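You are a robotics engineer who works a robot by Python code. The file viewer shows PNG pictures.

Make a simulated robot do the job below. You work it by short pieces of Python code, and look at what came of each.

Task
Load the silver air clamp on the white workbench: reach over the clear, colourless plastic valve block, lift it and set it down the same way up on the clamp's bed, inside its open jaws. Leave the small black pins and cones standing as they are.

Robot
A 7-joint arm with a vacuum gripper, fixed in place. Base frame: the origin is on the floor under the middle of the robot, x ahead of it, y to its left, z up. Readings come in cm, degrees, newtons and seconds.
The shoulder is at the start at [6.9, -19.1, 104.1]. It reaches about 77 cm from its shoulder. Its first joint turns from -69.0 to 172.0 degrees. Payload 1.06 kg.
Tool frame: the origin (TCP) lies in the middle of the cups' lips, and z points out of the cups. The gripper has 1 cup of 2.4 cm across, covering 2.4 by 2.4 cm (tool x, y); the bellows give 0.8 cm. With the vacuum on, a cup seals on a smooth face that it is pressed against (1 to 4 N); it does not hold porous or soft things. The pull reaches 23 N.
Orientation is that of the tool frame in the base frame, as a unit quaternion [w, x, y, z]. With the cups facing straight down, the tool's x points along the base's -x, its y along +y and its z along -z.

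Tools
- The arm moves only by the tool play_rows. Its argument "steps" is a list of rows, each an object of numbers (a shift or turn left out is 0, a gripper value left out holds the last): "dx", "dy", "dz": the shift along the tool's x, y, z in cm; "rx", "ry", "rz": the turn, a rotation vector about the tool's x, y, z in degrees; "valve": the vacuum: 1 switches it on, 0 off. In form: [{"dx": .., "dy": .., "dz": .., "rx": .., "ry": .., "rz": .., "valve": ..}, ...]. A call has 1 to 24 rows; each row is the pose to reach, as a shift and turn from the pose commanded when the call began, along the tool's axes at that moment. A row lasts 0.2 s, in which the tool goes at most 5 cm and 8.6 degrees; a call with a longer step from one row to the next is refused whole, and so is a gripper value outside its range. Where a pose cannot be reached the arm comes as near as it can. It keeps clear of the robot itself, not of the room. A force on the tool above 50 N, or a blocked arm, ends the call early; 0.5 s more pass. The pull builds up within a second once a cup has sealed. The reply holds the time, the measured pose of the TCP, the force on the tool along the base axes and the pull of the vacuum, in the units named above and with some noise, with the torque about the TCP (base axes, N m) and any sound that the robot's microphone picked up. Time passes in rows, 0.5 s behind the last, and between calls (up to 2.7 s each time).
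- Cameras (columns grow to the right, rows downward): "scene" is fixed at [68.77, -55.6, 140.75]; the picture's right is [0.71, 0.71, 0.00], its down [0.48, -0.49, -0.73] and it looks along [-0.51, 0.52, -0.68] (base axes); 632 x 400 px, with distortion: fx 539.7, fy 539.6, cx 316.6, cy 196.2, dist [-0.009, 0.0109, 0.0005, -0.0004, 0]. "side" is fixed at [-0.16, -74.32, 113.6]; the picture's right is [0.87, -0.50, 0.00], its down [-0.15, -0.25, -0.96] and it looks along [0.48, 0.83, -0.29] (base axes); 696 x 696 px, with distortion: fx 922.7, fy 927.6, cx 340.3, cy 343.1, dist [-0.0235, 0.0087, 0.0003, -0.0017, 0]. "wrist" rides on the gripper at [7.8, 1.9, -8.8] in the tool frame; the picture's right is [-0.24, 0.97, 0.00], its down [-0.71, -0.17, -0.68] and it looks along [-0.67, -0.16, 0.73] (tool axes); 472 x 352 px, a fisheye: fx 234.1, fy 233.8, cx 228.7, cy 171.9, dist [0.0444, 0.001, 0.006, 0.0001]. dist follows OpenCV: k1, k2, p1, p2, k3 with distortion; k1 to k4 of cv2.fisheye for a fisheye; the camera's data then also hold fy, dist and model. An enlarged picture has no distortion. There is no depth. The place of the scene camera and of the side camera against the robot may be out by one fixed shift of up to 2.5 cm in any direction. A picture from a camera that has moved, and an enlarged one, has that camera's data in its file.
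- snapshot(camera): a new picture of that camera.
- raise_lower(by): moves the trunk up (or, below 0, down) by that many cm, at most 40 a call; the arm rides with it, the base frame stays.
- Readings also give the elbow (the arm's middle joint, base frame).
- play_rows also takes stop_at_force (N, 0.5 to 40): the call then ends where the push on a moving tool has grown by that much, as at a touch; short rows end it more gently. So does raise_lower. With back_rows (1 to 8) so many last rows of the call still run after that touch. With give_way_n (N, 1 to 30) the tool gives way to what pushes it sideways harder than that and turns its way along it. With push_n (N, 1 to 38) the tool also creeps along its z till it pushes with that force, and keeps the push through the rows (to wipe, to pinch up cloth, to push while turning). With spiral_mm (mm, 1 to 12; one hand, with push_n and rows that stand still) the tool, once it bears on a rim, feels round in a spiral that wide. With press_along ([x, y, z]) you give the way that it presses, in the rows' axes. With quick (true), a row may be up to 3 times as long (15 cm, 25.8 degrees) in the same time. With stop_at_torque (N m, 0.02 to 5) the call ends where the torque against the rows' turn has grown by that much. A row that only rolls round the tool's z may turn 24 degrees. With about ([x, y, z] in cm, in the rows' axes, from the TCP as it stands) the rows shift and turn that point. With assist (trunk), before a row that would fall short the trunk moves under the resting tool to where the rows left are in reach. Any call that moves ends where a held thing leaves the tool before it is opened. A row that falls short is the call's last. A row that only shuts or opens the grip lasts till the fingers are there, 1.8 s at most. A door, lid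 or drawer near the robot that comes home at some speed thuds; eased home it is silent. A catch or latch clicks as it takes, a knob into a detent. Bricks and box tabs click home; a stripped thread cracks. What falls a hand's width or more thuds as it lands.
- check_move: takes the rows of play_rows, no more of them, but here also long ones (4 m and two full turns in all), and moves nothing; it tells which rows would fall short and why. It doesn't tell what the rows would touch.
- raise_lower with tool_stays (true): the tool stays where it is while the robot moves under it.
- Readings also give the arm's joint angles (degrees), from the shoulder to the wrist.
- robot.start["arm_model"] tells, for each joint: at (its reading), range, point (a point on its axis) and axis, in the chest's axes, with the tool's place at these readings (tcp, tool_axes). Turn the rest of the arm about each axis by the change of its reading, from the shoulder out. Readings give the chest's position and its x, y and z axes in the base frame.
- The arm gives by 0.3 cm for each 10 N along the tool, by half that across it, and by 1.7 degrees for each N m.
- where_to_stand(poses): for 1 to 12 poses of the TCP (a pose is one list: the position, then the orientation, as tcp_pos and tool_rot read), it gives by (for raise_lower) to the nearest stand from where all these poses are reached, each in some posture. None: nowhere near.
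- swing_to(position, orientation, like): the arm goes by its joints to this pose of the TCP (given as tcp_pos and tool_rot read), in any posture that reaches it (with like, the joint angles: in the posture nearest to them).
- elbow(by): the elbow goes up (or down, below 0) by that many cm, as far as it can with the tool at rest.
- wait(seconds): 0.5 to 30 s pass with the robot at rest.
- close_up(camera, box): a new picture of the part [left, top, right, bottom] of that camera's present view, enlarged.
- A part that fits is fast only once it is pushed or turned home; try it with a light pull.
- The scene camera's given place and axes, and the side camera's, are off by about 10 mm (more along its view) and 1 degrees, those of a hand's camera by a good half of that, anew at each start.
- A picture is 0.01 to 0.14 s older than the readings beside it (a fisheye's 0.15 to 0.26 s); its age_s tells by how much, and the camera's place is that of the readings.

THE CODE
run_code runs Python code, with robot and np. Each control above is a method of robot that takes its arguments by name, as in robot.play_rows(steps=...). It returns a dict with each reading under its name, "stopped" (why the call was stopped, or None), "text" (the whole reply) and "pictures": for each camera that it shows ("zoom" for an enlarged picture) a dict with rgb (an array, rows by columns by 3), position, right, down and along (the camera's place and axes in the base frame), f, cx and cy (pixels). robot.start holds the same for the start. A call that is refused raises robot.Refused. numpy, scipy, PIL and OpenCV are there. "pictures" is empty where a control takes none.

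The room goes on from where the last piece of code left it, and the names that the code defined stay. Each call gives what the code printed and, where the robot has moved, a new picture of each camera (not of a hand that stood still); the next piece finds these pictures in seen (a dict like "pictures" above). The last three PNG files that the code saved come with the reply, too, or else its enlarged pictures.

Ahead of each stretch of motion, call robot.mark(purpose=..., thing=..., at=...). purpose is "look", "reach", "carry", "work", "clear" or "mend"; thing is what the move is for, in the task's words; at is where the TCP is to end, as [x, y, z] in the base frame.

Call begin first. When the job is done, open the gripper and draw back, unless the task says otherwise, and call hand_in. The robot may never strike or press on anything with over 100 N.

Request:
begin()

```text
The code runs in /workdir/runs/start0.
time: 0.0
tcp_pos: [19.59, -27.4, 111.19]
tool_rot: [0.001, 0.0, 1.0, 0.0]
wrist_force: [-0.4, 0.0, -0.6]
wrist_torque: [-0.05, -0.01, 0.0]
pull: 0.0
joint angles: [54.6, 110.4, 23.3, 122.7, -43.9, 115.2, -136.5]
elbow: [4.96, -47.11, 115.87]
trunk travel left (down, up): [-33.6, 15.6]
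chest position: [5.2, 0.06, 105.21]
chest axes: [[0.8601, 0.0002, -0.51], [-0.0002, 1.0, 0.0], [0.51, 0.0001, 0.8601]]
at 0 s; pictures: scene, wrist, side
```

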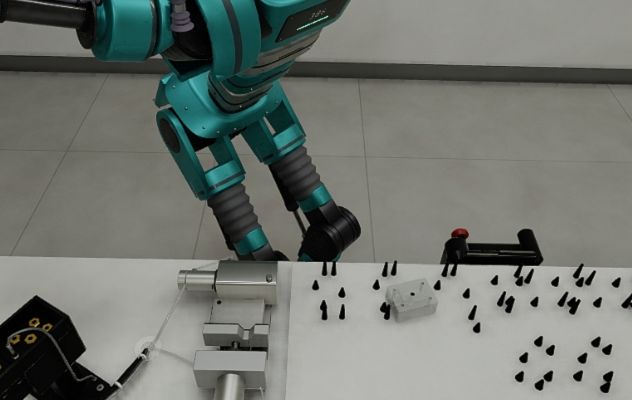

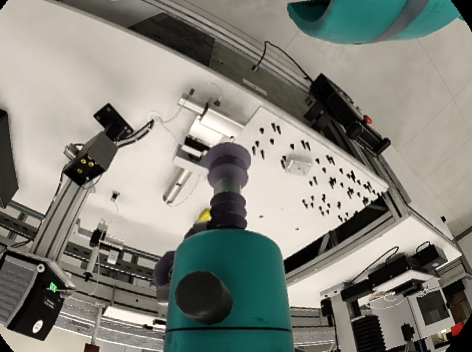

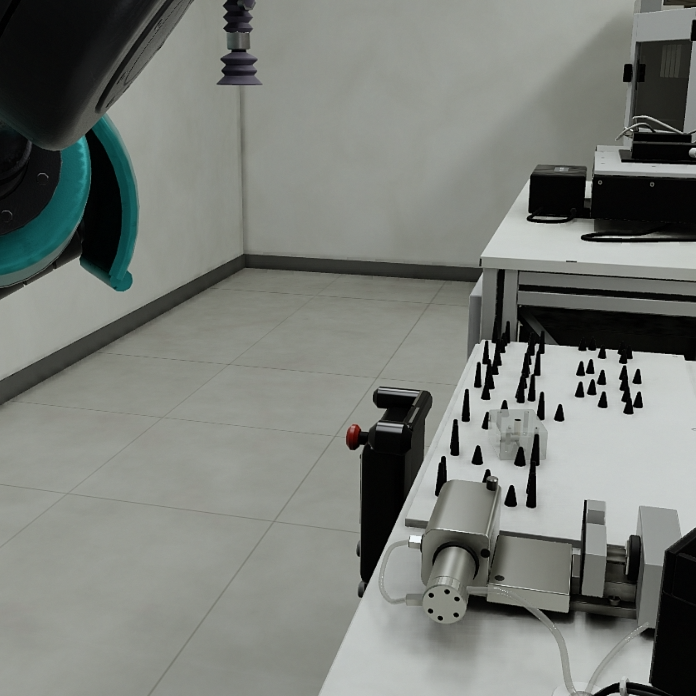

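```python
import cv2
from PIL import Image
print(robot.start.keys())
for k,v in robot.start['pictures'].items():
    print(k,{a:b for a,b in v.items() if a!='rgb'})
def cu(cam,box,name):
    r=robot.close_up(camera=cam,box=box)
    p=r['pictures']['zoom']
    Image.fromarray(p['rgb']).save(name+'.png')
    print(name,p['rgb'].shape,{a:b for a,b in p.items() if a!='rgb'})
    return p
sb=cu('scene',[370,255,460,345],'sb')
sc=cu('scene',[165,250,315,400],'sc')
db=cu('side',[465,385,575,495],'db')
```

```text
dict_keys(['stopped', 'text', 'time', 'tcp_pos', 'tool_rot', 'wrist_force', 'wrist_torque', 'pull', 'joint angles', 'elbow', 'trunk travel left (down, up)', 'chest position', 'chest axes', 'pictures', 'arm_model'])
scene {'position': array([ 68.77, -55.6 , 140.75]), 'right': array([0.709 , 0.7052, 0.    ]), 'down': array([ 0.4826, -0.4852, -0.7292]), 'along': array([-0.5142,  0.517 , -0.6843]), 'f': 539.7, 'cx': 316.6, 'cy': 196.2, 'fy': 539.6, 'dist': array([-0.009 ,  0.0109,  0.0005, -0.0004,  0.    ]), 'model': 'radial', 'age_s': 0.079}
wrist {'position': array([ 12.04, -25.5 , 120.09]), 'right': array([0.2372, 0.9715, 0.0023]), 'down': array([ 0.7069, -0.1742,  0.6855]), 'along': array([ 0.6663, -0.161 , -0.728 ]), 'f': 234.1, 'cx': 228.7, 'cy': 171.9, 'fy': 233.8, 'dist': array([0.0444, 0.001 , 0.006 , 0.0001]), 'model': 'fisheye', 'age_s': 0.204}
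side {'position': array([ -0.16, -74.32, 113.6 ]), 'right': array([ 0.8666, -0.499 ,  0.    ]), 'down': array([-0.1454, -0.2525, -0.9566]), 'along': array([ 0.4773,  0.829 , -0.2914]), 'f': 922.7, 'cx': 340.3, 'cy': 343.1, 'fy': 927.6, 'dist': array([-0.0235,  0.0087,  0.0003, -0.0017,  0.    ]), 'model': 'radial', 'age_s': 0.085}
sb (396, 632, 3) {'position': array([ 68.77, -55.6 , 140.75]), 'right': array([0.709 , 0.7052, 0.    ]), 'down': array([ 0.4826, -0.4852, -0.7292]), 'along': array([-0.5142,  0.517 , -0.6843]), 'f': 2369.4, 'cx': -116.4, 'cy': -258.2, 'age_s': 0.079}
sc (396, 632, 3) {'position': array([ 68.77, -55.6 , 140.75]), 'right': array([0.709 , 0.7052, 0.    ]), 'down': array([ 0.4826, -0.4852, -0.7292]), 'along': array([-0.5142,  0.517 , -0.6843]), 'f': 1423.0, 'cx': 517.9, 'cy': -142.0, 'age_s': 0.079}
db (696, 696, 3) {'position': array([ -0.16, -74.32, 113.6 ]), 'right': array([ 0.8666, -0.499 ,  0.    ]), 'down': array([-0.1454, -0.2525, -0.9566]), 'along': array([ 0.4773,  0.829 , -0.2914]), 'f': 5804.3, 'cx': -785.6, 'cy': -259.7, 'age_s': 0.085}
at 0 s; pictures: sb.png, sc.png, db.png
```

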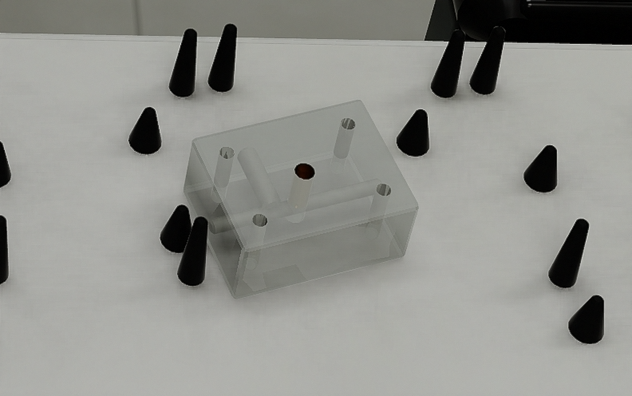

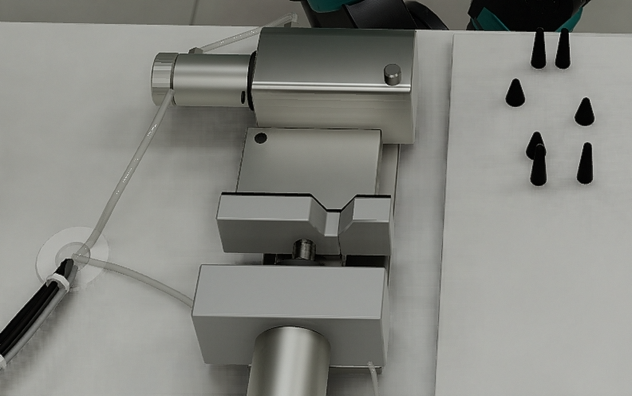

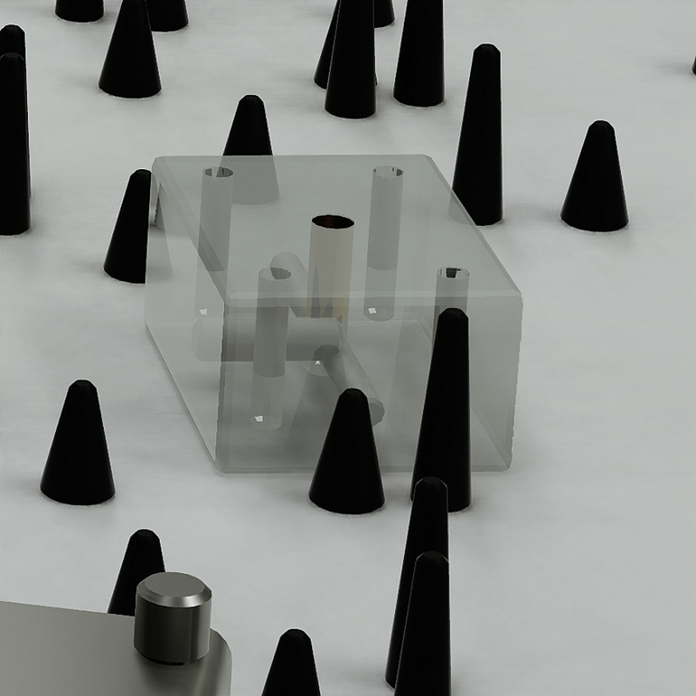

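```python
dc=cu('side',[400,440,680,660],'dc')
wb=cu('wrist',[240,110,350,200],'wb')
wc=cu('wrist',[150,80,270,210],'wc')
print(robot.start['arm_model'])
```

```text
dc (696, 696, 3) {'position': array([ -0.16, -74.32, 113.6 ]), 'right': array([ 0.8666, -0.499 ,  0.    ]), 'down': array([-0.1454, -0.2525, -0.9566]), 'along': array([ 0.4773,  0.829 , -0.2914]), 'f': 2272.5, 'cx': -147.2, 'cy': -161.4, 'age_s': 0.085}
wb (472, 472, 3) {'position': array([ 12.04, -25.5 , 120.09]), 'right': array([0.2372, 0.9715, 0.0023]), 'down': array([ 0.7069, -0.1742,  0.6855]), 'along': array([ 0.6663, -0.161 , -0.728 ]), 'f': 896.4, 'cx': -43.5, 'cy': 308.6, 'age_s': 0.204}
wc (472, 472, 3) {'position': array([ 12.04, -25.5 , 120.09]), 'right': array([0.2372, 0.9715, 0.0023]), 'down': array([ 0.7069, -0.1742,  0.6855]), 'along': array([ 0.6663, -0.161 , -0.728 ]), 'f': 791.8, 'cx': 306.4, 'cy': 337.3, 'age_s': 0.204}
{'at': [54.6, 110.39, 23.26, 122.67, -43.9, 115.16, -136.52], 'range': [[-66.0, 170.0], [-23.0, 147.0], [-147.0, 147.0], [2.0, 144.0], [-164.0, 164.0], [-115.0, 115.0], [-172.0, 172.0]], 'point': [[2.0, -12.44, 0.0], [2.0, -19.14, 0.0], [-0.57, -27.62, 1.83], [-5.9, -47.02, 8.85], [-3.14, -43.53, 17.09], [-0.08, -27.45, 28.29], [2.74, -27.44, 23.57]], 'axis': [[0.0, -1.0, 0.0], [-0.5792, 0.0, -0.8152], [-0.284, -0.9374, 0.2018], [-0.9307, 0.32, 0.1769], [0.3472, 0.6219, 0.7019], [-0.5912, 0.7262, -0.3509], [0.5113, 0.0009, -0.8594]], 'slides': [False, False, False, False, False, False, False], 'tcp': [9.28, -27.43, 12.57], 'tool_axes': [[-0.8594, 0.0008, -0.5113], [0.0003, 1.0, 0.0012], [0.5113, 0.0009, -0.8594]]}
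at 0 s; pictures: dc.png, wb.png, wc.png
```

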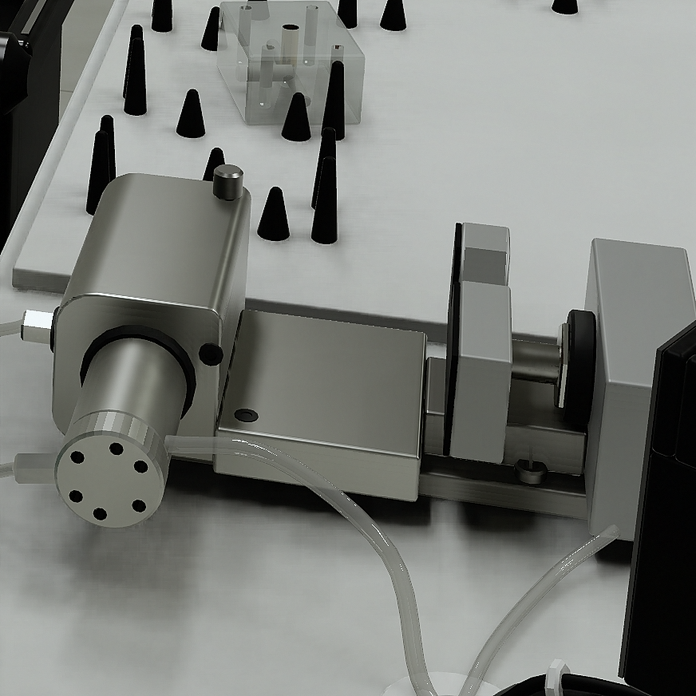

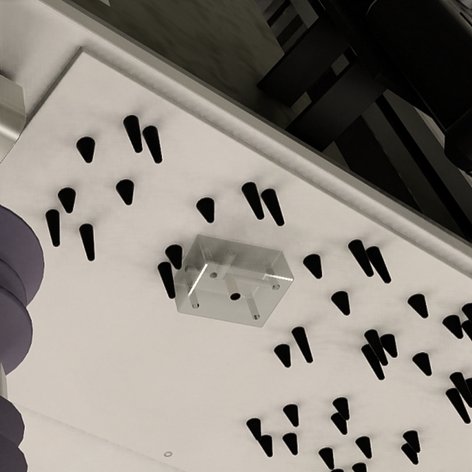

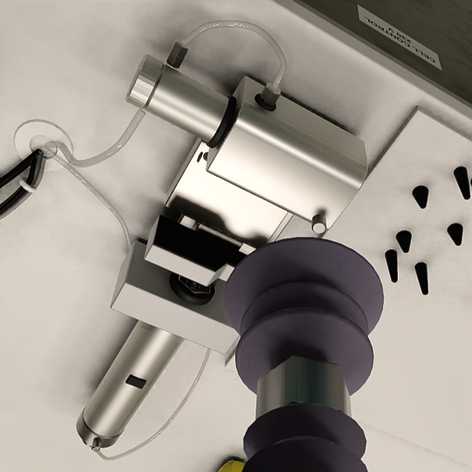

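```python
np.set_printoptions(precision=2,suppress=True)
def ray(p,uv):
    d=p['along']+p['right']*(uv[0]-p['cx'])/p['f']+p['down']*(uv[1]-p['cy'])/p['f']
    return np.array(p['position'],float),d/np.linalg.norm(d)
def tri(obs):
    A=np.zeros((3,3));b=np.zeros(3)
    R=[ray(p,uv) for p,uv in obs]
    for o,d in R:
        M=np.eye(3)-np.outer(d,d);A+=M;b+=M@o
    X=np.linalg.solve(A,b)
    return X,np.array([np.linalg.norm(np.cross(X-o,d)) for o,d in R])
def onz(p,uv,z):
    o,d=ray(p,uv);return o+d*(z-o[2])/d[2]
P={'A':[(sb,(192,139)),(db,(226,295)),(wb,(208,263))],
'B':[(sb,(360,99)),(db,(153,157)),(wb,(293,279))],
'C':[(sb,(418,207)),(db,(430,155)),(wb,(262,327))],
'D':[(sb,(243,250)),(db,(522,293)),(wb,(178,311))],
'hA':[(sb,(226,153)),(db,(274,273)),(wb,(213,275))],
'hB':[(sb,(347,124)),(db,(218,172)),(wb,(276,287))],
'hC':[(sb,(383,190)),(db,(388,171)),(wb,(256,317))],
'hD':[(sb,(260,220)),(db,(452,272)),(wb,(195,305))],
'h0':[(sb,(304,171)),(db,(332,221)),(wb,(235,297))],
'Ab':[(sb,(183,190)),(db,(217,471)),(wb,(197,235))],
'Db':[(sb,(234,297)),(db,(510,470))],
'bedhole':[(sc,(261,138)),(dc,(246,415)),(wc,(202,157))],
'knob':[(sc,(392,69)),(dc,(228,170)),(wc,(319,227))],
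'bed_farleft':[(sc,(381,129)),(dc,(243,310))],
}
for k,o in P.items():
    print(k,*tri(o),'| sc+side',*tri(o[:2]))
cup=cu('side',[190,10,290,110],'cup')
```

```text
A [ 45.38 -19.8   84.72] [0.71 0.86 0.74] | sc+side [ 45.72 -19.98  85.24] [0.63 0.63]
B [ 47.9  -15.24  84.59] [0.84 0.83 0.88] | sc+side [ 48.26 -15.32  85.13] [0.65 0.65]
C [ 51.34 -16.97  84.46] [0.73 0.86 0.86] | sc+side [ 51.66 -17.18  85.07] [0.6 0.6]
D [ 48.76 -21.61  84.58] [0.65 0.9  0.81] | sc+side [ 49.1  -21.87  85.2 ] [0.58 0.58]
hA [ 46.38 -19.54  84.71] [0.75 0.87 0.8 ] | sc+side [ 46.74 -19.7   85.25] [0.65 0.65]
hB [ 48.21 -16.21  84.63] [0.79 0.86 0.84] | sc+side [ 48.56 -16.36  85.19] [0.64 0.64]
hC [ 50.32 -17.29  84.56] [0.75 0.84 0.84] | sc+side [ 50.65 -17.47  85.14] [0.61 0.61]
hD [ 48.49 -20.6   84.62] [0.73 0.88 0.82] | sc+side [ 48.84 -20.79  85.2 ] [0.62 0.62]
h0 [ 48.35 -18.42  84.65] [0.76 0.85 0.8 ] | sc+side [ 48.69 -18.58  85.2 ] [0.63 0.63]
Ab [ 45.36 -19.88  82.31] [0.72 0.83 0.71] | sc+side [ 45.69 -20.02  82.79] [0.64 0.64]
Db [ 49.06 -21.85  82.75] [0.64 0.64] | sc+side [ 49.06 -21.85  82.75] [0.64 0.64]
bedhole [ 31.87 -36.    84.07] [0.65 0.99 0.54] | sc+side [ 32.14 -36.31  84.51] [0.74 0.74]
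knob [ 35.39 -30.57  87.52] [0.7  1.05 0.65] | sc+side [ 35.74 -30.89  88.02] [0.77 0.77]
bed_farleft [ 35.68 -31.87  84.31] [0.75 0.75] | sc+side [ 35.68 -31.87  84.31] [0.75 0.75]
cup (696, 696, 3) {'position': array([ -0.16, -74.32, 113.6 ]), 'right': array([ 0.87, -0.5 ,  0.  ]), 'down': array([-0.15, -0.25, -0.96]), 'along': array([ 0.48,  0.83, -0.29]), 'f': 6406.5, 'cx': 1044.8, 'cy': 2308.3, 'age_s': 0.085}
at 0 s; pictures: cup.png
```

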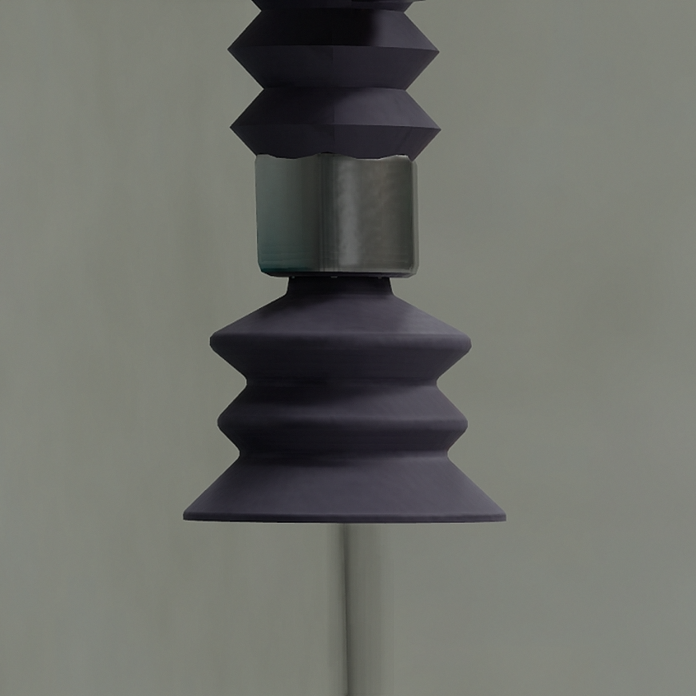

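```python
w1=cu('wrist',[0,80,200,280],'w1')
s1=cu('scene',[0,250,240,400],'s1')
w2=cu('wrist',[60,170,300,352],'w2')
```

```text
w1 (472, 472, 3) {'position': array([ 12.04, -25.5 , 120.09]), 'right': array([0.24, 0.97, 0.  ]), 'down': array([ 0.71, -0.17,  0.69]), 'along': array([ 0.67, -0.16, -0.73]), 'f': 346.0, 'cx': 514.4, 'cy': 214.9, 'age_s': 0.204}
s1 (396, 632, 3) {'position': array([ 68.77, -55.6 , 140.75]), 'right': array([0.71, 0.71, 0.  ]), 'down': array([ 0.48, -0.49, -0.73]), 'along': array([-0.51,  0.52, -0.68]), 'f': 1419.6, 'cx': 833.4, 'cy': -141.2, 'age_s': 0.079}
w2 (472, 472, 3) {'position': array([ 12.04, -25.5 , 120.09]), 'right': array([0.24, 0.97, 0.  ]), 'down': array([ 0.71, -0.17,  0.69]), 'along': array([ 0.67, -0.16, -0.73]), 'f': 325.1, 'cx': 347.9, 'cy': 51.3, 'age_s': 0.204}
at 0 s; pictures: w1.png, s1.png, w2.png
```

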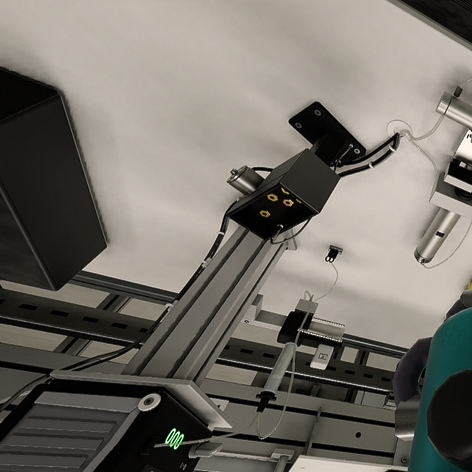

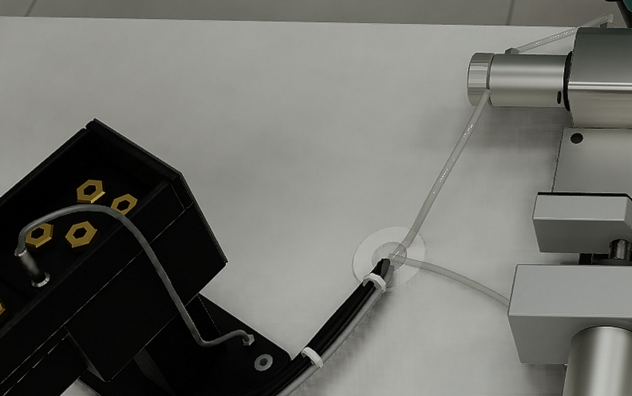

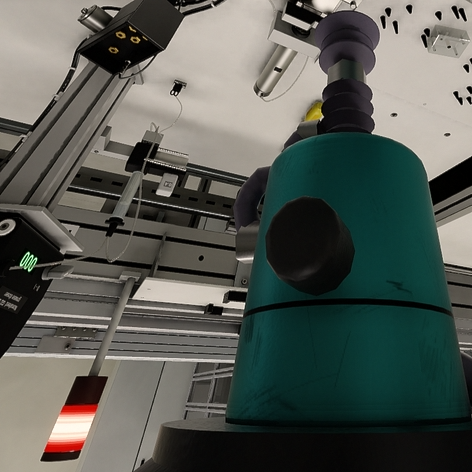

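```python
s2=cu('scene',[450,255,632,400],'s2')
d2=cu('side',[430,310,660,520],'d2')
w3=cu('wrist',[290,140,385,230],'w3')
```

```text
s2 (396, 632, 3) {'position': array([ 68.77, -55.6 , 140.75]), 'right': array([0.71, 0.71, 0.  ]), 'down': array([ 0.48, -0.49, -0.73]), 'along': array([-0.51,  0.52, -0.68]), 'f': 1470.2, 'cx': -265.3, 'cy': -160.3, 'age_s': 0.079}
d2 (696, 696, 3) {'position': array([ -0.16, -74.32, 113.6 ]), 'right': array([ 0.87, -0.5 ,  0.  ]), 'down': array([-0.15, -0.25, -0.96]), 'along': array([ 0.48,  0.83, -0.29]), 'f': 2771.9, 'cx': -269.7, 'cy': 132.2, 'age_s': 0.085}
w3 (472, 472, 3) {'position': array([ 12.04, -25.5 , 120.09]), 'right': array([0.24, 0.97, 0.  ]), 'down': array([ 0.71, -0.17,  0.69]), 'along': array([ 0.67, -0.16, -0.73]), 'f': 913.9, 'cx': -244.7, 'cy': 174.5, 'age_s': 0.204}
at 0 s; pictures: s2.png, d2.png, w3.png
```

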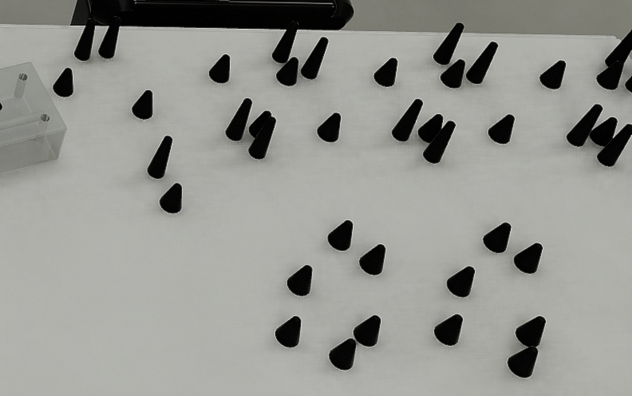

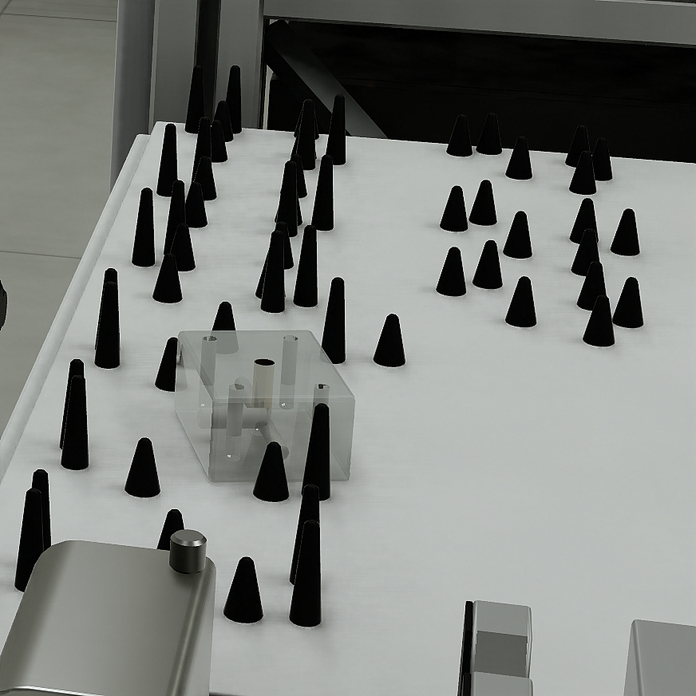

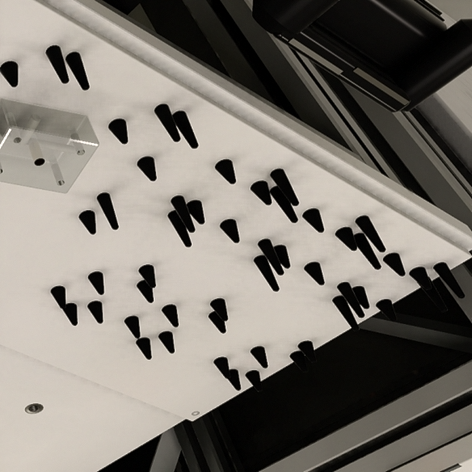

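```python
from scipy.optimize import least_squares
from scipy.spatial.transform import Rotation as Rot
def Rq(q): return Rot.from_quat([q[1],q[2],q[3],q[0]])
def Qr(R):
    q=R.as_quat(); return [float(q[3]),float(q[0]),float(q[1]),float(q[2])]
T0=(np.array(robot.start['tcp_pos']),Rq(robot.start['tool_rot']))
for p in (sb,sc,s1,s2): p['cam']='scene'
for p in (db,dc,d2,cup): p['cam']='side'
for p in (wb,wc,w1,w2,w3): p['cam']='wrist'; p['T']=T0
P.update({
'c1':[(sb,(598,299)),(db,(601,124)),(w3,(93,231))],
'p1':[(sb,(582,223)),(db,(486,47)),(w3,(115,226))],
'c2':[(sb,(551,149)),(db,(252,98)),(w3,(152,177))],
'c3':[(sb,(421,113)),(db,(141,172)),(w3,(124,140))],
'p2':[(sb,(200,220)),(db,(453,311)),(wb,(172,295))],
'c4':[(sb,(182,209)),(db,(352,392)),(wb,(178,266))],
'c5':[(sb,(149,111)),(db,(82,383)),(wb,(210,219))],
'c6':[(s2,(348,223)),(d2,(455,248)),(w3,(99,291))],
})
def corr(p,x):
    i={'scene':0,'side':6,'wrist':12}[p['cam']]
    t=x[i:i+3]; r=np.radians(x[i+3:i+6])
    if p['cam']=='wrist':
        t=p['T'][1].apply(t); r=p['T'][1].apply(r)
    R=Rot.from_rotvec(r)
    q=dict(p); q['position']=np.array(p['position'])+t
    for a in ('right','down','along'): q[a]=R.apply(p[a])
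    return q
def proj(p,X):
    d=np.array(X)-p['position']; z=d@p['along']
    return np.stack([p['cx']+p['f']*(d@p['right'])/z,p['cy']+p['f']*(d@p['down'])/z],-1)
F0={'scene':539.7,'side':922.7,'wrist':234.1}
known=[(cup,(344.5,517),T0[0])]
def BA(P,known,verbose=True):
    keys=list(P)
    def res(x):
        out=[]; cache={}
        def C(p):
            if id(p) not in cache: cache[id(p)]=corr(p,x)
            return cache[id(p)]
        for j,k in enumerate(keys):
            X=x[18+3*j:21+3*j]
            for p,uv in P[k]:
                out+=list((proj(C(p),X)-uv)/p['f']*F0[p['cam']]/0.35)
        for p,uv,X in known:
            out+=list((proj(C(p),X)-uv)/p['f']*F0[p['cam']]/0.7)
        out+=list(x[0:3]/1.6)+list(x[3:6]/0.8)+list(x[6:9]/1.6)+list(x[9:12]/0.8)+list(x[12:15]/0.4)+list(x[15:18]/0.45)
        return np.array(out)
    x0=np.concatenate([np.zeros(18)]+[tri(P[k])[0] for k in keys])
    s=least_squares(res,x0,loss='soft_l1',f_scale=2)
    x=s.x; cov=np.linalg.inv(s.jac.T@s.jac); sd=np.sqrt(np.diag(cov))
    XX={k:x[18+3*j:21+3*j] for j,k in enumerate(keys)}
    if verbose:
        print('cams',x[:18].reshape(3,6),'cost',s.cost)
        for j,k in enumerate(keys):
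            print(k,XX[k],'sd',sd[18+3*j:21+3*j],'err',np.array([np.linalg.norm(proj(corr(p,x),XX[k])-uv) for p,uv in P[k]]))
        for p,uv,X in known: print('known',proj(corr(p,x),X)-uv)
    return x[:18],XX
print('tcp in wc',proj(wc,T0[0]),'in cup',proj(cup,T0[0]))
xc,XX=BA(P,known)
for uv in [(348,223),(380,246),(307,267),(296,319),(375,317),(350,340),(505,225),(538,245),(469,269),(457,316),(540,319)]:
    X=onz(corr(s2,xc),uv,XX['c1'][2]); print(uv,X,proj(corr(d2,xc),X),proj(corr(w3,xc),X))
for uv,z in [((516,81),'c1'),((586,99),'c1'),((535,133),'c1'),((587,145),'p1'),((540,146),'p1')]:
    X=onz(corr(sc,xc),uv,XX[z][2]); print(uv,X,proj(corr(d2,xc),X),proj(corr(wb,xc),X))
```

```text
tcp in wc [301.34 308.29] in cup [221.83 686.14]
cams [[ 1.25  0.7  -1.67 -0.82 -0.16  0.68]
 [-1.36  0.23 -0.66 -0.69  0.04 -0.4 ]
 [-0.03 -0.07  0.05 -0.38 -0.08  0.09]] cost 90.4395327484963
A [ 46.17 -19.5   82.77] sd [0.68 0.56 0.67] err [1.23 1.03 1.47]
B [ 48.71 -14.86  82.65] sd [0.73 0.62 0.69] err [1.05 0.85 1.18]
C [ 52.2  -16.7   82.62] sd [0.79 0.6  0.69] err [0.57 0.5  1.26]
D [ 49.63 -21.4   82.76] sd [0.74 0.54 0.67] err [1.8  1.46 1.48]
hA [ 47.2  -19.24  82.78] sd [0.7  0.56 0.67] err [0.16 0.31 0.48]
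hB [ 49.03 -15.88  82.71] sd [0.73 0.61 0.69] err [0.49 0.73 0.81]
hC [ 51.17 -17.    82.69] sd [0.77 0.6  0.69] err [0.22 0.41 0.71]
hD [ 49.35 -20.34  82.75] sd [0.73 0.55 0.67] err [0.33 0.1  0.55]
h0 [ 49.18 -18.12  82.74] sd [0.73 0.58 0.68] err [0.32 0.67 1.01]
Ab [ 46.14 -19.58  80.27] sd [0.68 0.56 0.72] err [0.61 1.08 2.19]
Db [ 49.61 -21.43  80.24] sd [0.74 0.55 0.72] err [1.66 1.44]
bedhole [ 32.42 -35.99  82.  ] sd [0.45 0.46 0.64] err [0.81 0.58 1.58]
knob [ 36.06 -30.48  85.57] sd [0.49 0.45 0.57] err [0.74 0.44 0.59]
bed_farleft [ 36.03 -31.51  81.78] sd [0.5  0.47 0.65] err [0.56 0.27]
c1 [ 57.26 -14.89  81.49] sd [0.9  0.64 0.74] err [0.45 0.84 1.46]
p1 [ 55.79 -13.89  82.66] sd [0.87 0.65 0.71] err [0.33 0.73 1.11]
c2 [ 53.39 -11.51  81.51] sd [0.83 0.68 0.74] err [0.42 0.94 1.38]
c3 [ 49.9  -13.2   81.59] sd [0.76 0.65 0.72] err [0.15 0.57 1.04]
p2 [ 48.21 -21.61  82.89] sd [0.71 0.54 0.66] err [0.14 0.92 1.75]
c4 [ 47.14 -20.98  81.72] sd [0.69 0.55 0.69] err [0.67 0.85 1.16]
c5 [ 44.17 -19.03  81.76] sd [0.64 0.56 0.69] err [0.26 0.64 1.29]
c6 [ 63.6  -11.2   81.45] sd [1.03 0.72 0.78] err [ 0.51  1.54 49.92]
known [0.03 0.2 ]
(348, 223) [ 63.62 -11.22  81.49] [457.64 246.52] [148.5 286.6]
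(380, 246) [ 65.18 -11.27  81.49] [492.78 239.24] [146.56 301.21]
(307, 267) [ 63.47 -14.44  81.49] [525.75 276.87] [ 98.07 292.93]
(296, 319) [ 64.39 -16.95  81.49] [605.16 295.91] [ 59.62 307.37]
(375, 317) [ 66.68 -14.52  81.49] [597.94 260.67] [ 96.47 322.06]
(350, 340) [ 66.46 -16.2   81.49] [632.79 277.5 ] [ 71.23 323.94]
(505, 225) [68.54 -6.4  81.49] [461.86 183.36] [217.93 320.04]
(538, 245) [70.   -6.34 81.49] [490.42 176.55] [216.77 332.42]
(469, 269) [68.42 -9.58 81.49] [525.37 209.38] [169.74 326.1 ]
(457, 316) [ 69.08 -12.03  81.49] [592.45 226.8 ] [132.67 337.05]
(540, 319) [71.58 -9.69 81.49] [592.71 195.82] [165.28 352.68]
(516, 81) [ 38.41 -24.66  81.49] [103.02 574.86] [ 91.   151.17]
(586, 99) [ 41.65 -22.97  81.49] [162.31 521.44] [131.25 194.98]
(535, 133) [ 41.3  -26.2   81.49] [232.81 573.15] [ 69.72 201.91]
(587, 145) [ 44.1  -25.52  82.66] [302.71 497.06] [ 92.32 252.79]
(540, 146) [ 42.57 -27.14  82.66] [299.73 534.1 ] [ 58.24 237.16]
at 0 s; pictures: none, as the robot has not moved
```

```python
sbed=cu('scene',[195,280,285,350],'sbed'); sbed['cam']='scene'
dbed=cu('side',[475,490,615,630],'dbed'); dbed['cam']='side'
wcup=cu('wrist',[170,105,270,205],'wcup'); wcup['cam']='wrist'; wcup['T']=T0
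```

```text
sbed (396, 632, 3) {'position': array([ 68.77, -55.6 , 140.75]), 'right': array([0.71, 0.71, 0.  ]), 'down': array([ 0.48, -0.49, -0.73]), 'along': array([-0.51,  0.52, -0.68]), 'f': 3050.4, 'cx': 748.8, 'cy': -473.9, 'age_s': 0.079}
dbed (696, 696, 3) {'position': array([ -0.16, -74.32, 113.6 ]), 'right': array([ 0.87, -0.5 ,  0.  ]), 'down': array([-0.15, -0.25, -0.96]), 'along': array([ 0.48,  0.83, -0.29]), 'f': 4543.7, 'cx': -665.0, 'cy': -718.4, 'age_s': 0.085}
wcup (472, 472, 3) {'position': array([ 12.04, -25.5 , 120.09]), 'right': array([0.24, 0.97, 0.  ]), 'down': array([ 0.71, -0.17,  0.69]), 'along': array([ 0.67, -0.16, -0.73]), 'f': 1062.4, 'cx': 277.8, 'cy': 317.6, 'age_s': 0.204}
at 0 s; pictures: sbed.png, dbed.png, wcup.png
```

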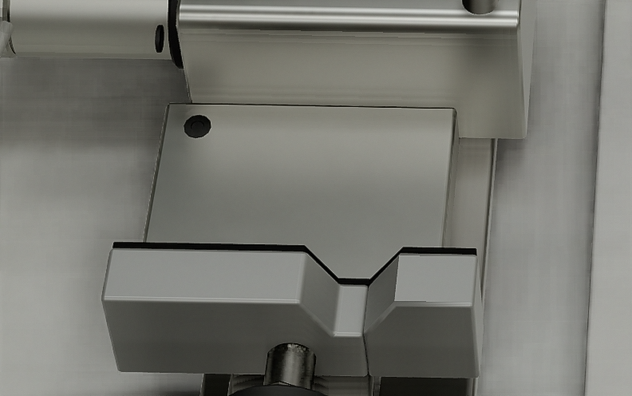

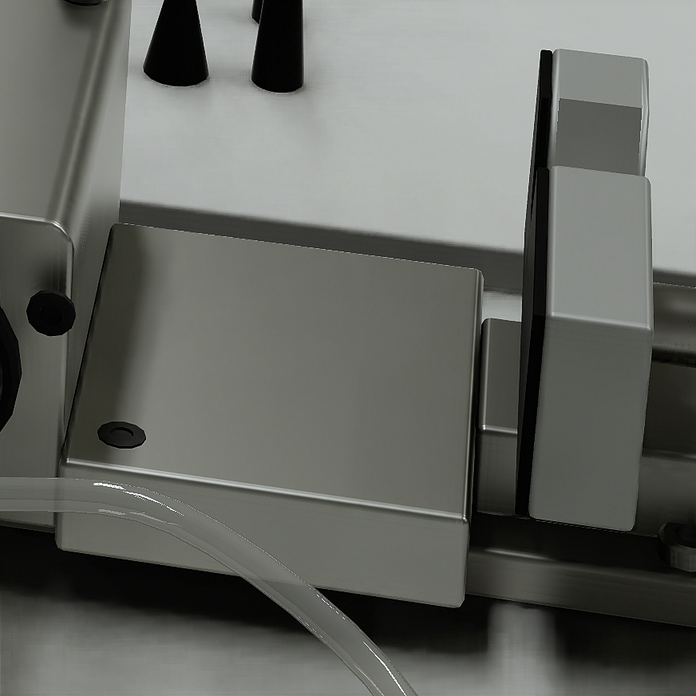

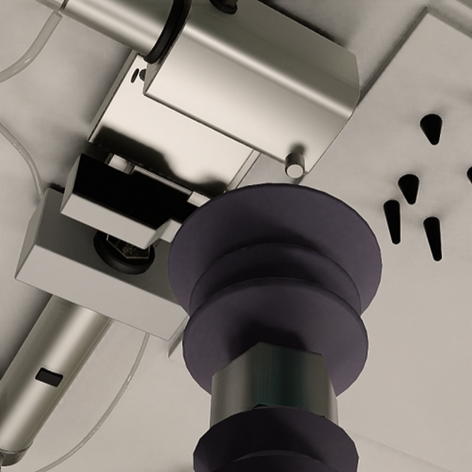

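```python
th=np.linspace(0,2*np.pi,720)
circ=np.stack([1.2*np.cos(th),1.2*np.sin(th),0*th],1)
uv=proj(wcup,T0[0]+circ); print(uv.min(0),uv.max(0),proj(wcup,T0[0]))
off=np.array([(168+382)/2-(uv[:,0].min()+uv[:,0].max())/2,182.5-uv[:,1].min()]); print(off)
known=[(cup,(344.5,517),T0[0]),(wcup,tuple(proj(wcup,T0[0])+off),T0[0])]
P.update({
'c6':[(s2,(348,223)),(d2,(455,248)),(w3,(151,286))],
'c7':[(s2,(307,267)),(d2,(523,278)),(w3,(99,292))],
'c8':[(s2,(296,319)),(d2,(602,297))],
'c9':[(s2,(375,317)),(d2,(595,262)),(w3,(99,321))],
'c10':[(s2,(350,340)),(d2,(632,279)),(w3,(74,323))],
'c11':[(s2,(538,245)),(d2,(486,182)),(w3,(223,331))],
'c12':[(s2,(469,269)),(d2,(521,213)),(w3,(174,325))],
'c13':[(sc,(586,100)),(d2,(175,511)),(wb,(129,202))],
'c14':[(sc,(535,134)),(d2,(247,559)),(wb,(69,210))],
'p3':[(sc,(587,145)),(d2,(311,487)),(wb,(91,258))],
'p4':[(sc,(540,146)),(d2,(311,522)),(wb,(56,244))],
'bedhole':[(sbed,(197,126)),(dbed,(121,434)),(wc,(202,157))],
'bed_farleft':[(sbed,(456,108)),(dbed,(113,222))],
'bed_nearleft':[(sbed,(166,103)),(dbed,(61,459))],
'jaw_near_in':[(sbed,(113,242)),(dbed,(533,315)),(wcup,(73,188))],
'jaw_far_in':[(sbed,(476,249)),(dbed,(540,50))],
'jaw_near_out':[(sbed,(102,300)),(dbed,(653,328)),(wcup,(61,212))],
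'jaw_far_out':[(sbed,(474,306)),(dbed,(648,58))],
})
groups=[['c%d'%i for i in range(1,15)],['p1','p2','p3','p4'],['A','B','C','D','hA','hB','hC','hD','h0'],['bedhole','bed_farleft','bed_nearleft'],['jaw_near_in','jaw_far_in','jaw_near_out','jaw_far_out']]
def BA(P,known,verbose=True):
    keys=list(P)
    def res(x):
        out=[]; cache={}
        def C(p):
            if id(p) not in cache: cache[id(p)]=corr(p,x)
            return cache[id(p)]
        for j,k in enumerate(keys):
            X=x[18+3*j:21+3*j]
            for p,uv in P[k]:
                out+=list((proj(C(p),X)-uv)/p['f']*F0[p['cam']]/0.35)
        for p,uv,X in known:
            out+=list((proj(C(p),X)-uv)/p['f']*F0[p['cam']]/0.7)
        for g in groups:
            z=np.array([x[20+3*keys.index(k)] for k in g]); out+=list((z-z.mean())/0.04)
        out+=list(x[0:3]/1.6)+list(x[3:6]/0.8)+list(x[6:9]/1.6)+list(x[9:12]/0.8)+list(x[12:15]/0.4)+list(x[15:18]/0.45)
        return np.array(out)
    x0=np.concatenate([np.zeros(18)]+[tri(P[k])[0] for k in keys])
    s=least_squares(res,x0,loss='soft_l1',f_scale=2)
    x=s.x; cov=np.linalg.inv(s.jac.T@s.jac); sd=np.sqrt(np.diag(cov))
    XX={k:x[18+3*j:21+3*j] for j,k in enumerate(keys)}
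    print('cams',x[:18].reshape(3,6),'cost',s.cost)
    if verbose:
        for j,k in enumerate(keys):
            print(k,XX[k],'sd',sd[18+3*j:21+3*j],'err',np.array([np.linalg.norm(proj(corr(p,x),XX[k])-uv) for p,uv in P[k]]))
    for p,uv,X in known: print('known',proj(corr(p,x),X)-uv)
    return x[:18],XX
xc,XX=BA(P,known)
for p in (cup,wcup):
    uv=proj(corr(p,xc),T0[0]+circ); print(uv.min(0),uv.max(0))
zb=XX['bed_farleft'][2]
print([onz(corr(dbed,xc),u,zb) for u in [(113,222),(61,459),(470,517),(484,269)]])
```

```text
[162.8  191.33] [379.13 354.65] [271.02 278.68]
[ 4.04 -8.83]
cams [[-0.11  0.63 -2.67  0.12 -0.59  1.07]
 [-0.97  0.22 -1.52  0.14 -0.48  0.  ]
 [ 0.17 -0.01 -0.29 -0.21 -0.2   0.27]] cost 27.58650864019405
A [ 45.6  -19.74  83.65] sd [0.5  0.27 0.52] err [1.43 1.15 1.96]
B [ 48.03 -15.2   83.63] sd [0.55 0.34 0.52] err [0.61 1.3  0.99]
C [ 51.46 -17.    83.63] sd [0.61 0.33 0.52] err [0.51 0.86 1.15]
D [ 49.   -21.59  83.65] sd [0.56 0.27 0.52] err [1.44 1.01 0.93]
hA [ 46.61 -19.48  83.66] sd [0.52 0.28 0.52] err [0.17 0.34 0.86]
hB [ 48.36 -16.19  83.66] sd [0.56 0.33 0.52] err [0.62 0.25 1.09]
hC [ 50.46 -17.28  83.66] sd [0.59 0.32 0.52] err [0.28 0.2  0.91]
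hD [ 48.71 -20.56  83.65] sd [0.56 0.28 0.52] err [0.49 0.26 0.56]
h0 [ 48.53 -18.38  83.66] sd [0.56 0.3  0.52] err [0.39 0.4  1.42]
Ab [ 45.59 -19.79  81.19] sd [0.51 0.28 0.56] err [0.17 1.18 2.39]
Db [ 48.99 -21.59  81.17] sd [0.56 0.27 0.56] err [2.49 1.98]
bedhole [ 32.28 -35.92  82.45] sd [0.27 0.22 0.54] err [1.46 0.63 4.38]
knob [ 35.8  -30.55  86.1 ] sd [0.32 0.18 0.47] err [0.86 0.4  0.17]
bed_farleft [ 35.79 -31.48  82.38] sd [0.33 0.19 0.54] err [1.07 1.06]
c1 [ 56.38 -15.21  82.61] sd [0.7  0.37 0.54] err [0.16 0.37 1.14]
p1 [ 54.94 -14.24  83.73] sd [0.68 0.38 0.52] err [0.4  0.85 1.18]
c2 [ 52.58 -11.9   82.62] sd [0.64 0.41 0.54] err [0.4  0.67 1.77]
c3 [ 49.19 -13.55  82.62] sd [0.58 0.37 0.54] err [0.36 0.81 1.16]
p2 [ 47.61 -21.8   83.74] sd [0.54 0.26 0.51] err [0.25 1.01 1.05]
c4 [ 46.56 -21.18  82.61] sd [0.52 0.26 0.54] err [0.43 0.25 0.76]
c5 [ 43.65 -19.27  82.62] sd [0.47 0.27 0.54] err [0.07 0.75 0.96]
c6 [ 62.54 -11.51  82.63] sd [0.82 0.45 0.54] err [0.18 0.51 0.46]
c7 [ 62.4  -14.69  82.61] sd [0.82 0.41 0.54] err [0.34 0.5  1.6 ]
c8 [ 63.33 -17.13  82.6 ] sd [0.83 0.38 0.54] err [0.38 0.43]
c9 [ 65.54 -14.73  82.63] sd [0.87 0.42 0.54] err [0.09 0.38 0.61]
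c10 [ 65.36 -16.43  82.62] sd [0.87 0.4  0.54] err [0.68 0.68 0.5 ]
c11 [68.73 -6.61 82.62] sd [0.95 0.55 0.54] err [0.23 0.48 1.27]
c12 [67.2  -9.83 82.62] sd [0.91 0.5  0.54] err [0.18 0.2  0.39]
c13 [ 41.43 -23.35  82.61] sd [0.43 0.22 0.54] err [0.13 0.22 0.67]
c14 [ 41.15 -26.5   82.63] sd [0.42 0.2  0.54] err [0.44 0.33 1.06]
p3 [ 43.75 -25.78  83.72] sd [0.46 0.21 0.51] err [0.12 0.21 0.11]
p4 [ 42.32 -27.4   83.73] sd [0.44 0.2  0.51] err [0.48 0.24 0.61]
bed_nearleft [ 31.29 -35.98  82.43] sd [0.25 0.22 0.54] err [1.23 0.58]
jaw_near_in [ 35.17 -39.72  85.17] sd [0.32 0.27 0.49] err [0.74 0.36 1.39]
jaw_far_in [ 40.33 -34.54  85.15] sd [0.4  0.22 0.49] err [0.98 0.46]
jaw_near_out [ 36.15 -40.66  85.19] sd [0.34 0.29 0.49] err [1.19 0.55 1.31]
jaw_far_out [ 41.35 -35.46  85.18] sd [0.42 0.23 0.49] err [0.84 0.35]
known [-0.66  0.27]
known [-0.08  0.32]
[185.44 514.42] [501.46 520.25]
[169.63 184.86] [380.19 344.62]
[array([ 35.76, -31.5 ,  82.38]), array([ 31.34, -35.91,  82.38]), array([ 34.81, -39.36,  82.38]), array([ 39.24, -34.93,  82.38])]
at 0 s; pictures: none, as the robot has not moved
```

```python
Rdown=Rq([0,0,1,0])
def Ryaw(a): return Rot.from_euler('z',a,degrees=True)*Rdown
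cmd=[np.array(robot.start['tcp_pos'],float),Rdown]
def rows(poses,valve=None):
    out=[]
    for p,R in poses:
        d=cmd[1].inv().apply(np.array(p)-cmd[0]); r=(cmd[1].inv()*R).as_rotvec(degrees=True)
        s=dict(zip(['dx','dy','dz','rx','ry','rz'],[float(round(v,3)) for v in list(d)+list(r)]))
        if valve is not None: s['valve']=valve
        out.append(s)
    return out
from math import comb
def bez(C,n):
    C=np.array(C,float);m=len(C)-1;t=np.linspace(0,1,1000)[:,None]
    B=sum(comb(m,i)*t**i*(1-t)**(m-i)*C[i] for i in range(m+1))
    L=np.r_[0,np.cumsum(np.linalg.norm(np.diff(B,axis=0),axis=1))]
    s=(1-np.cos(np.pi*np.arange(1,n+1)/n))/2
    return np.stack([np.interp(s*L[-1],L,B[:,k]) for k in range(3)],1),s
print('black box nut',tri([(corr(s1,xc),(90,190)),(corr(w1,xc),(285,191))]))
pre=np.array([48.5,-18.4,87.7])
pts,s=bez([cmd[0],[36,-22.3,107],[48.5,-18.4,98],pre],15)
poses=[(p,Ryaw(8*a)) for p,a in zip(pts,s)]
print(np.linalg.norm(np.diff(np.vstack([cmd[0],pts]),axis=0),axis=1))
chk=poses+[([48.5,-18.4,83],Ryaw(8)),([48.5,-18.4,92],Ryaw(8)),([35.4,-35.5,92],Ryaw(-9)),([35.4,-35.5,84],Ryaw(-9)),([35.4,-35.5,98],Ryaw(-9))]
print(robot.check_move(steps=rows(chk))['text'])
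```

```text
black box nut (array([ 28.29, -53.82,  92.56]), array([0.01, 0.01]))
[0.45 1.32 2.13 2.86 3.45 3.9  4.17 4.27 4.17 3.9  3.45 2.85 2.13 1.32
 0.45]
every row is in reach
at 0 s; pictures: scene, wrist, side
```

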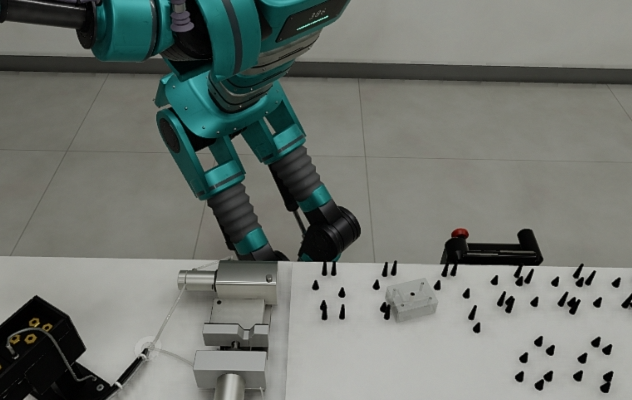

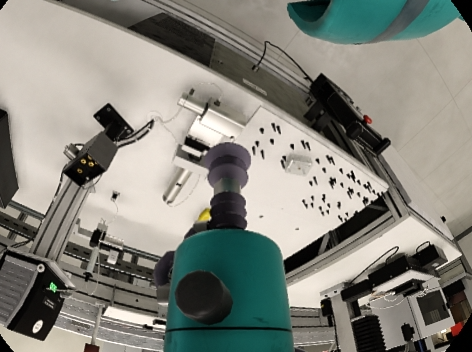

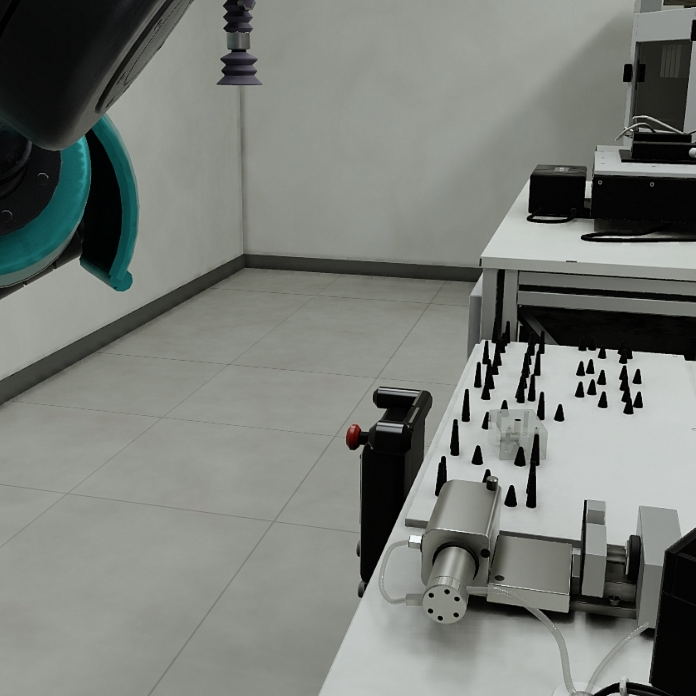

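```python
def go(poses,valve=None,**kw):
    r=robot.play_rows(steps=rows(poses,valve),**kw)
    print(r['text'])
    if r['stopped'] is None: cmd[0]=np.array(poses[-1][0],float); cmd[1]=poses[-1][1]
    else: cmd[0]=np.array(r['tcp_pos'],float); cmd[1]=poses[-1][1]
    return r
robot.mark(purpose='reach',thing='clear plastic valve block',at=[48.5,-18.4,83.7])
r1=go(poses,valve=0)
T1=(np.array(r1['tcp_pos']),Rq(r1['tool_rot']))
```

```text
time: 3.4
tcp_pos: [48.54, -18.42, 87.95]
tool_rot: [0.0, -0.068, 0.998, 0.001]
wrist_force: [0.4, 0.2, -0.1]
wrist_torque: [-0.02, 0.02, 0.01]
pull: 0.0
joint angles: [-30.2, 139.7, 48.7, 89.2, -66.5, 70.5, -151.1]
elbow: [29.3, -37.0, 114.45]
joints allow a turn about the tool's z of: [330.0, -20.0]
trunk travel left (down, up): [-33.6, 15.6]
chest position: [5.21, 0.06, 105.2]
chest axes: [[0.8601, 0.0, -0.5101], [0.0, 1.0, 0.0], [0.5101, 0.0, 0.8601]]
at 3 s; pictures: scene, wrist, side
```

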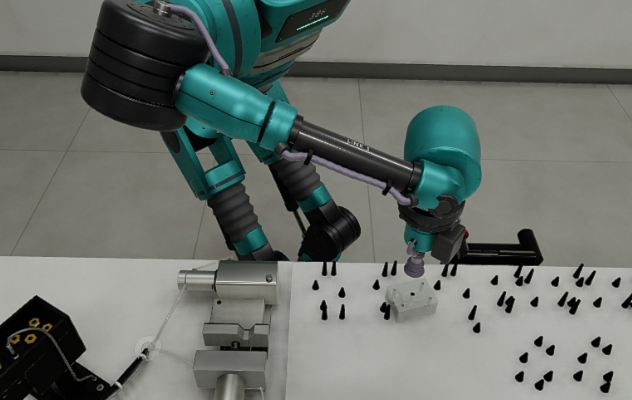

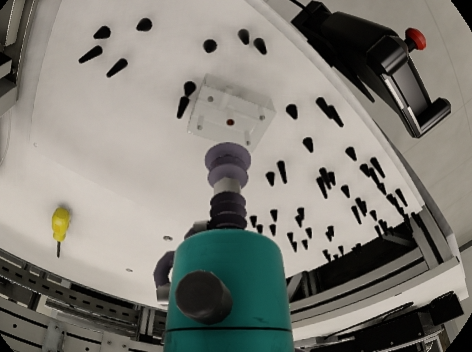

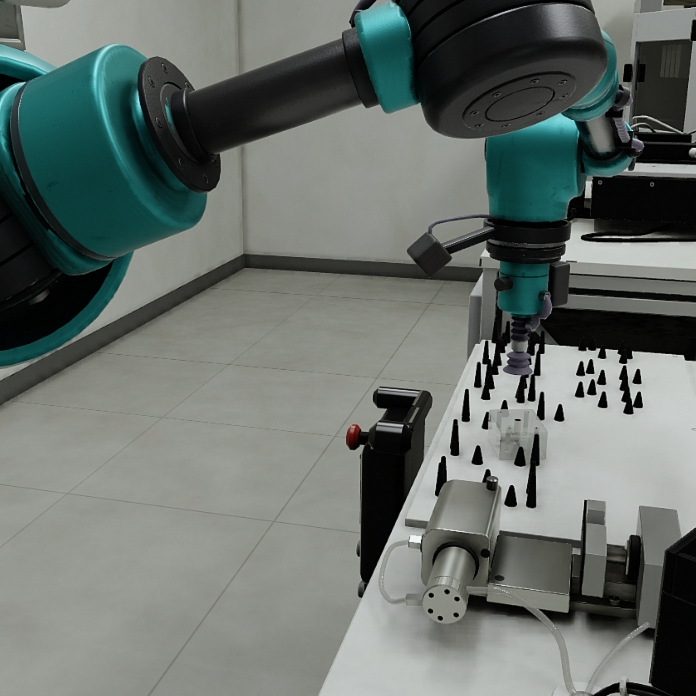

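```python
def cu(cam,box,name):
    r=robot.close_up(camera=cam,box=box)
    p=r['pictures']['zoom']; p['cam']=cam
    if 'tcp_pos' in r: p['T']=(np.array(r['tcp_pos']),Rq(r['tool_rot']))
    Image.fromarray(p['rgb']).save(name+'.png')
    print(name,p['position'],r.get('tcp_pos'))
    return p
s3=cu('scene',[375,245,455,325],'s3')
d3=cu('side',[455,345,580,470],'d3')
w4=cu('wrist',[165,55,305,195],'w4'); w4.setdefault('T',T1)
for p in (s3,d3,w4):
    uv=proj(corr(p,xc),T1[0]+circ); print(uv.min(0),uv.max(0),proj(corr(p,xc),T1[0]))
for k in ['A','B','C','D','hA','hB','hC','hD','h0','p2','c4','c3']: print(k,proj(corr(w4,xc),XX[k]))
```

```text
s3 [ 68.77 -55.6  140.75] None
d3 [ -0.16 -74.32 113.6 ] None
w4 [ 40.64 -17.66  96.71] None
[274.78  96.02] [376.36 175.76] [325.48 135.35]
[287.09 124.82] [449.28 175.03] [367.96 149.55]
[148.59 322.74] [289.43 427.95] [219.   378.92]
A [131.54 115.76]
B [369.57 209.08]
C [287.87 344.33]
D [ 77.42 276.41]
hA [154.11 165.51]
hB [321.93 228.31]
hC [274.54 312.77]
hD [120.88 261.33]
h0 [219.34 245.02]
p2 [ 51.38 224.07]
c4 [ 76.28 148.94]
c3 [433.39 226.33]
at 3 s; pictures: s3.png, d3.png, w4.png
```

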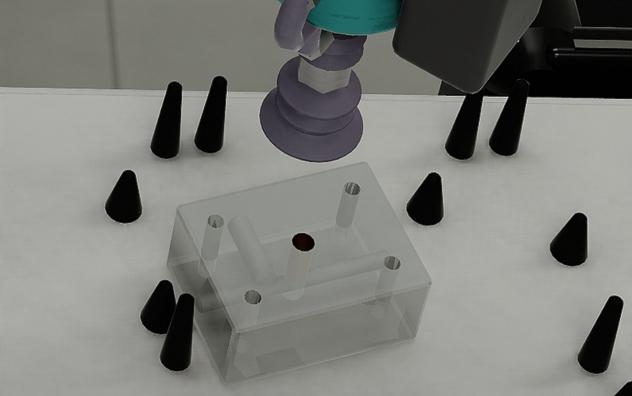

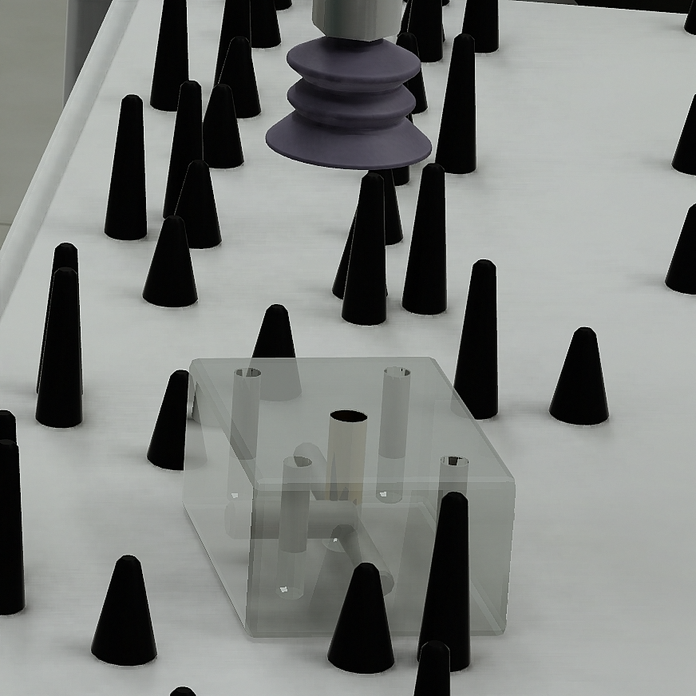

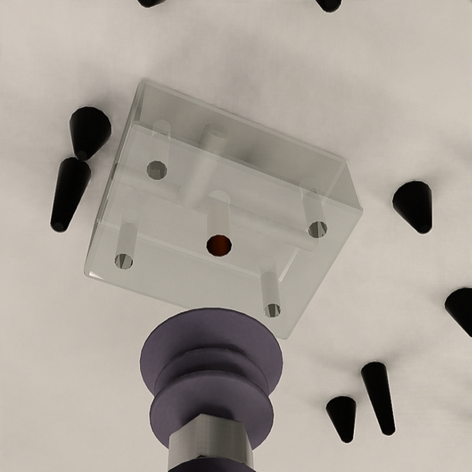

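```python
np.set_printoptions(precision=3,suppress=True)
for i in range(4):
    r=robot.snapshot(camera='wrist'); p=r['pictures']['wrist']
    print(list(r.keys()),p['position'],p['right'],p['along'])
print(r['text'])
print(r1['pictures'].keys(), seen['wrist']['position'])
```

```text
['stopped', 'text', 'taken', 'pictures'] [ 40.64 -17.66  96.71] [ 0.1    0.995 -0.002] [ 0.681 -0.07  -0.729]
['stopped', 'text', 'taken', 'pictures'] [ 40.64 -17.66  96.71] [ 0.1    0.995 -0.002] [ 0.681 -0.07  -0.729]
['stopped', 'text', 'taken', 'pictures'] [ 40.64 -17.66  96.71] [ 0.1    0.995 -0.002] [ 0.681 -0.07  -0.729]
['stopped', 'text', 'taken', 'pictures'] [ 40.64 -17.66  96.71] [ 0.1    0.995 -0.002] [ 0.681 -0.07  -0.729]
taken
dict_keys([]) [ 40.64 -17.66  96.71]
at 3 s; pictures: none, as the robot has not moved
```

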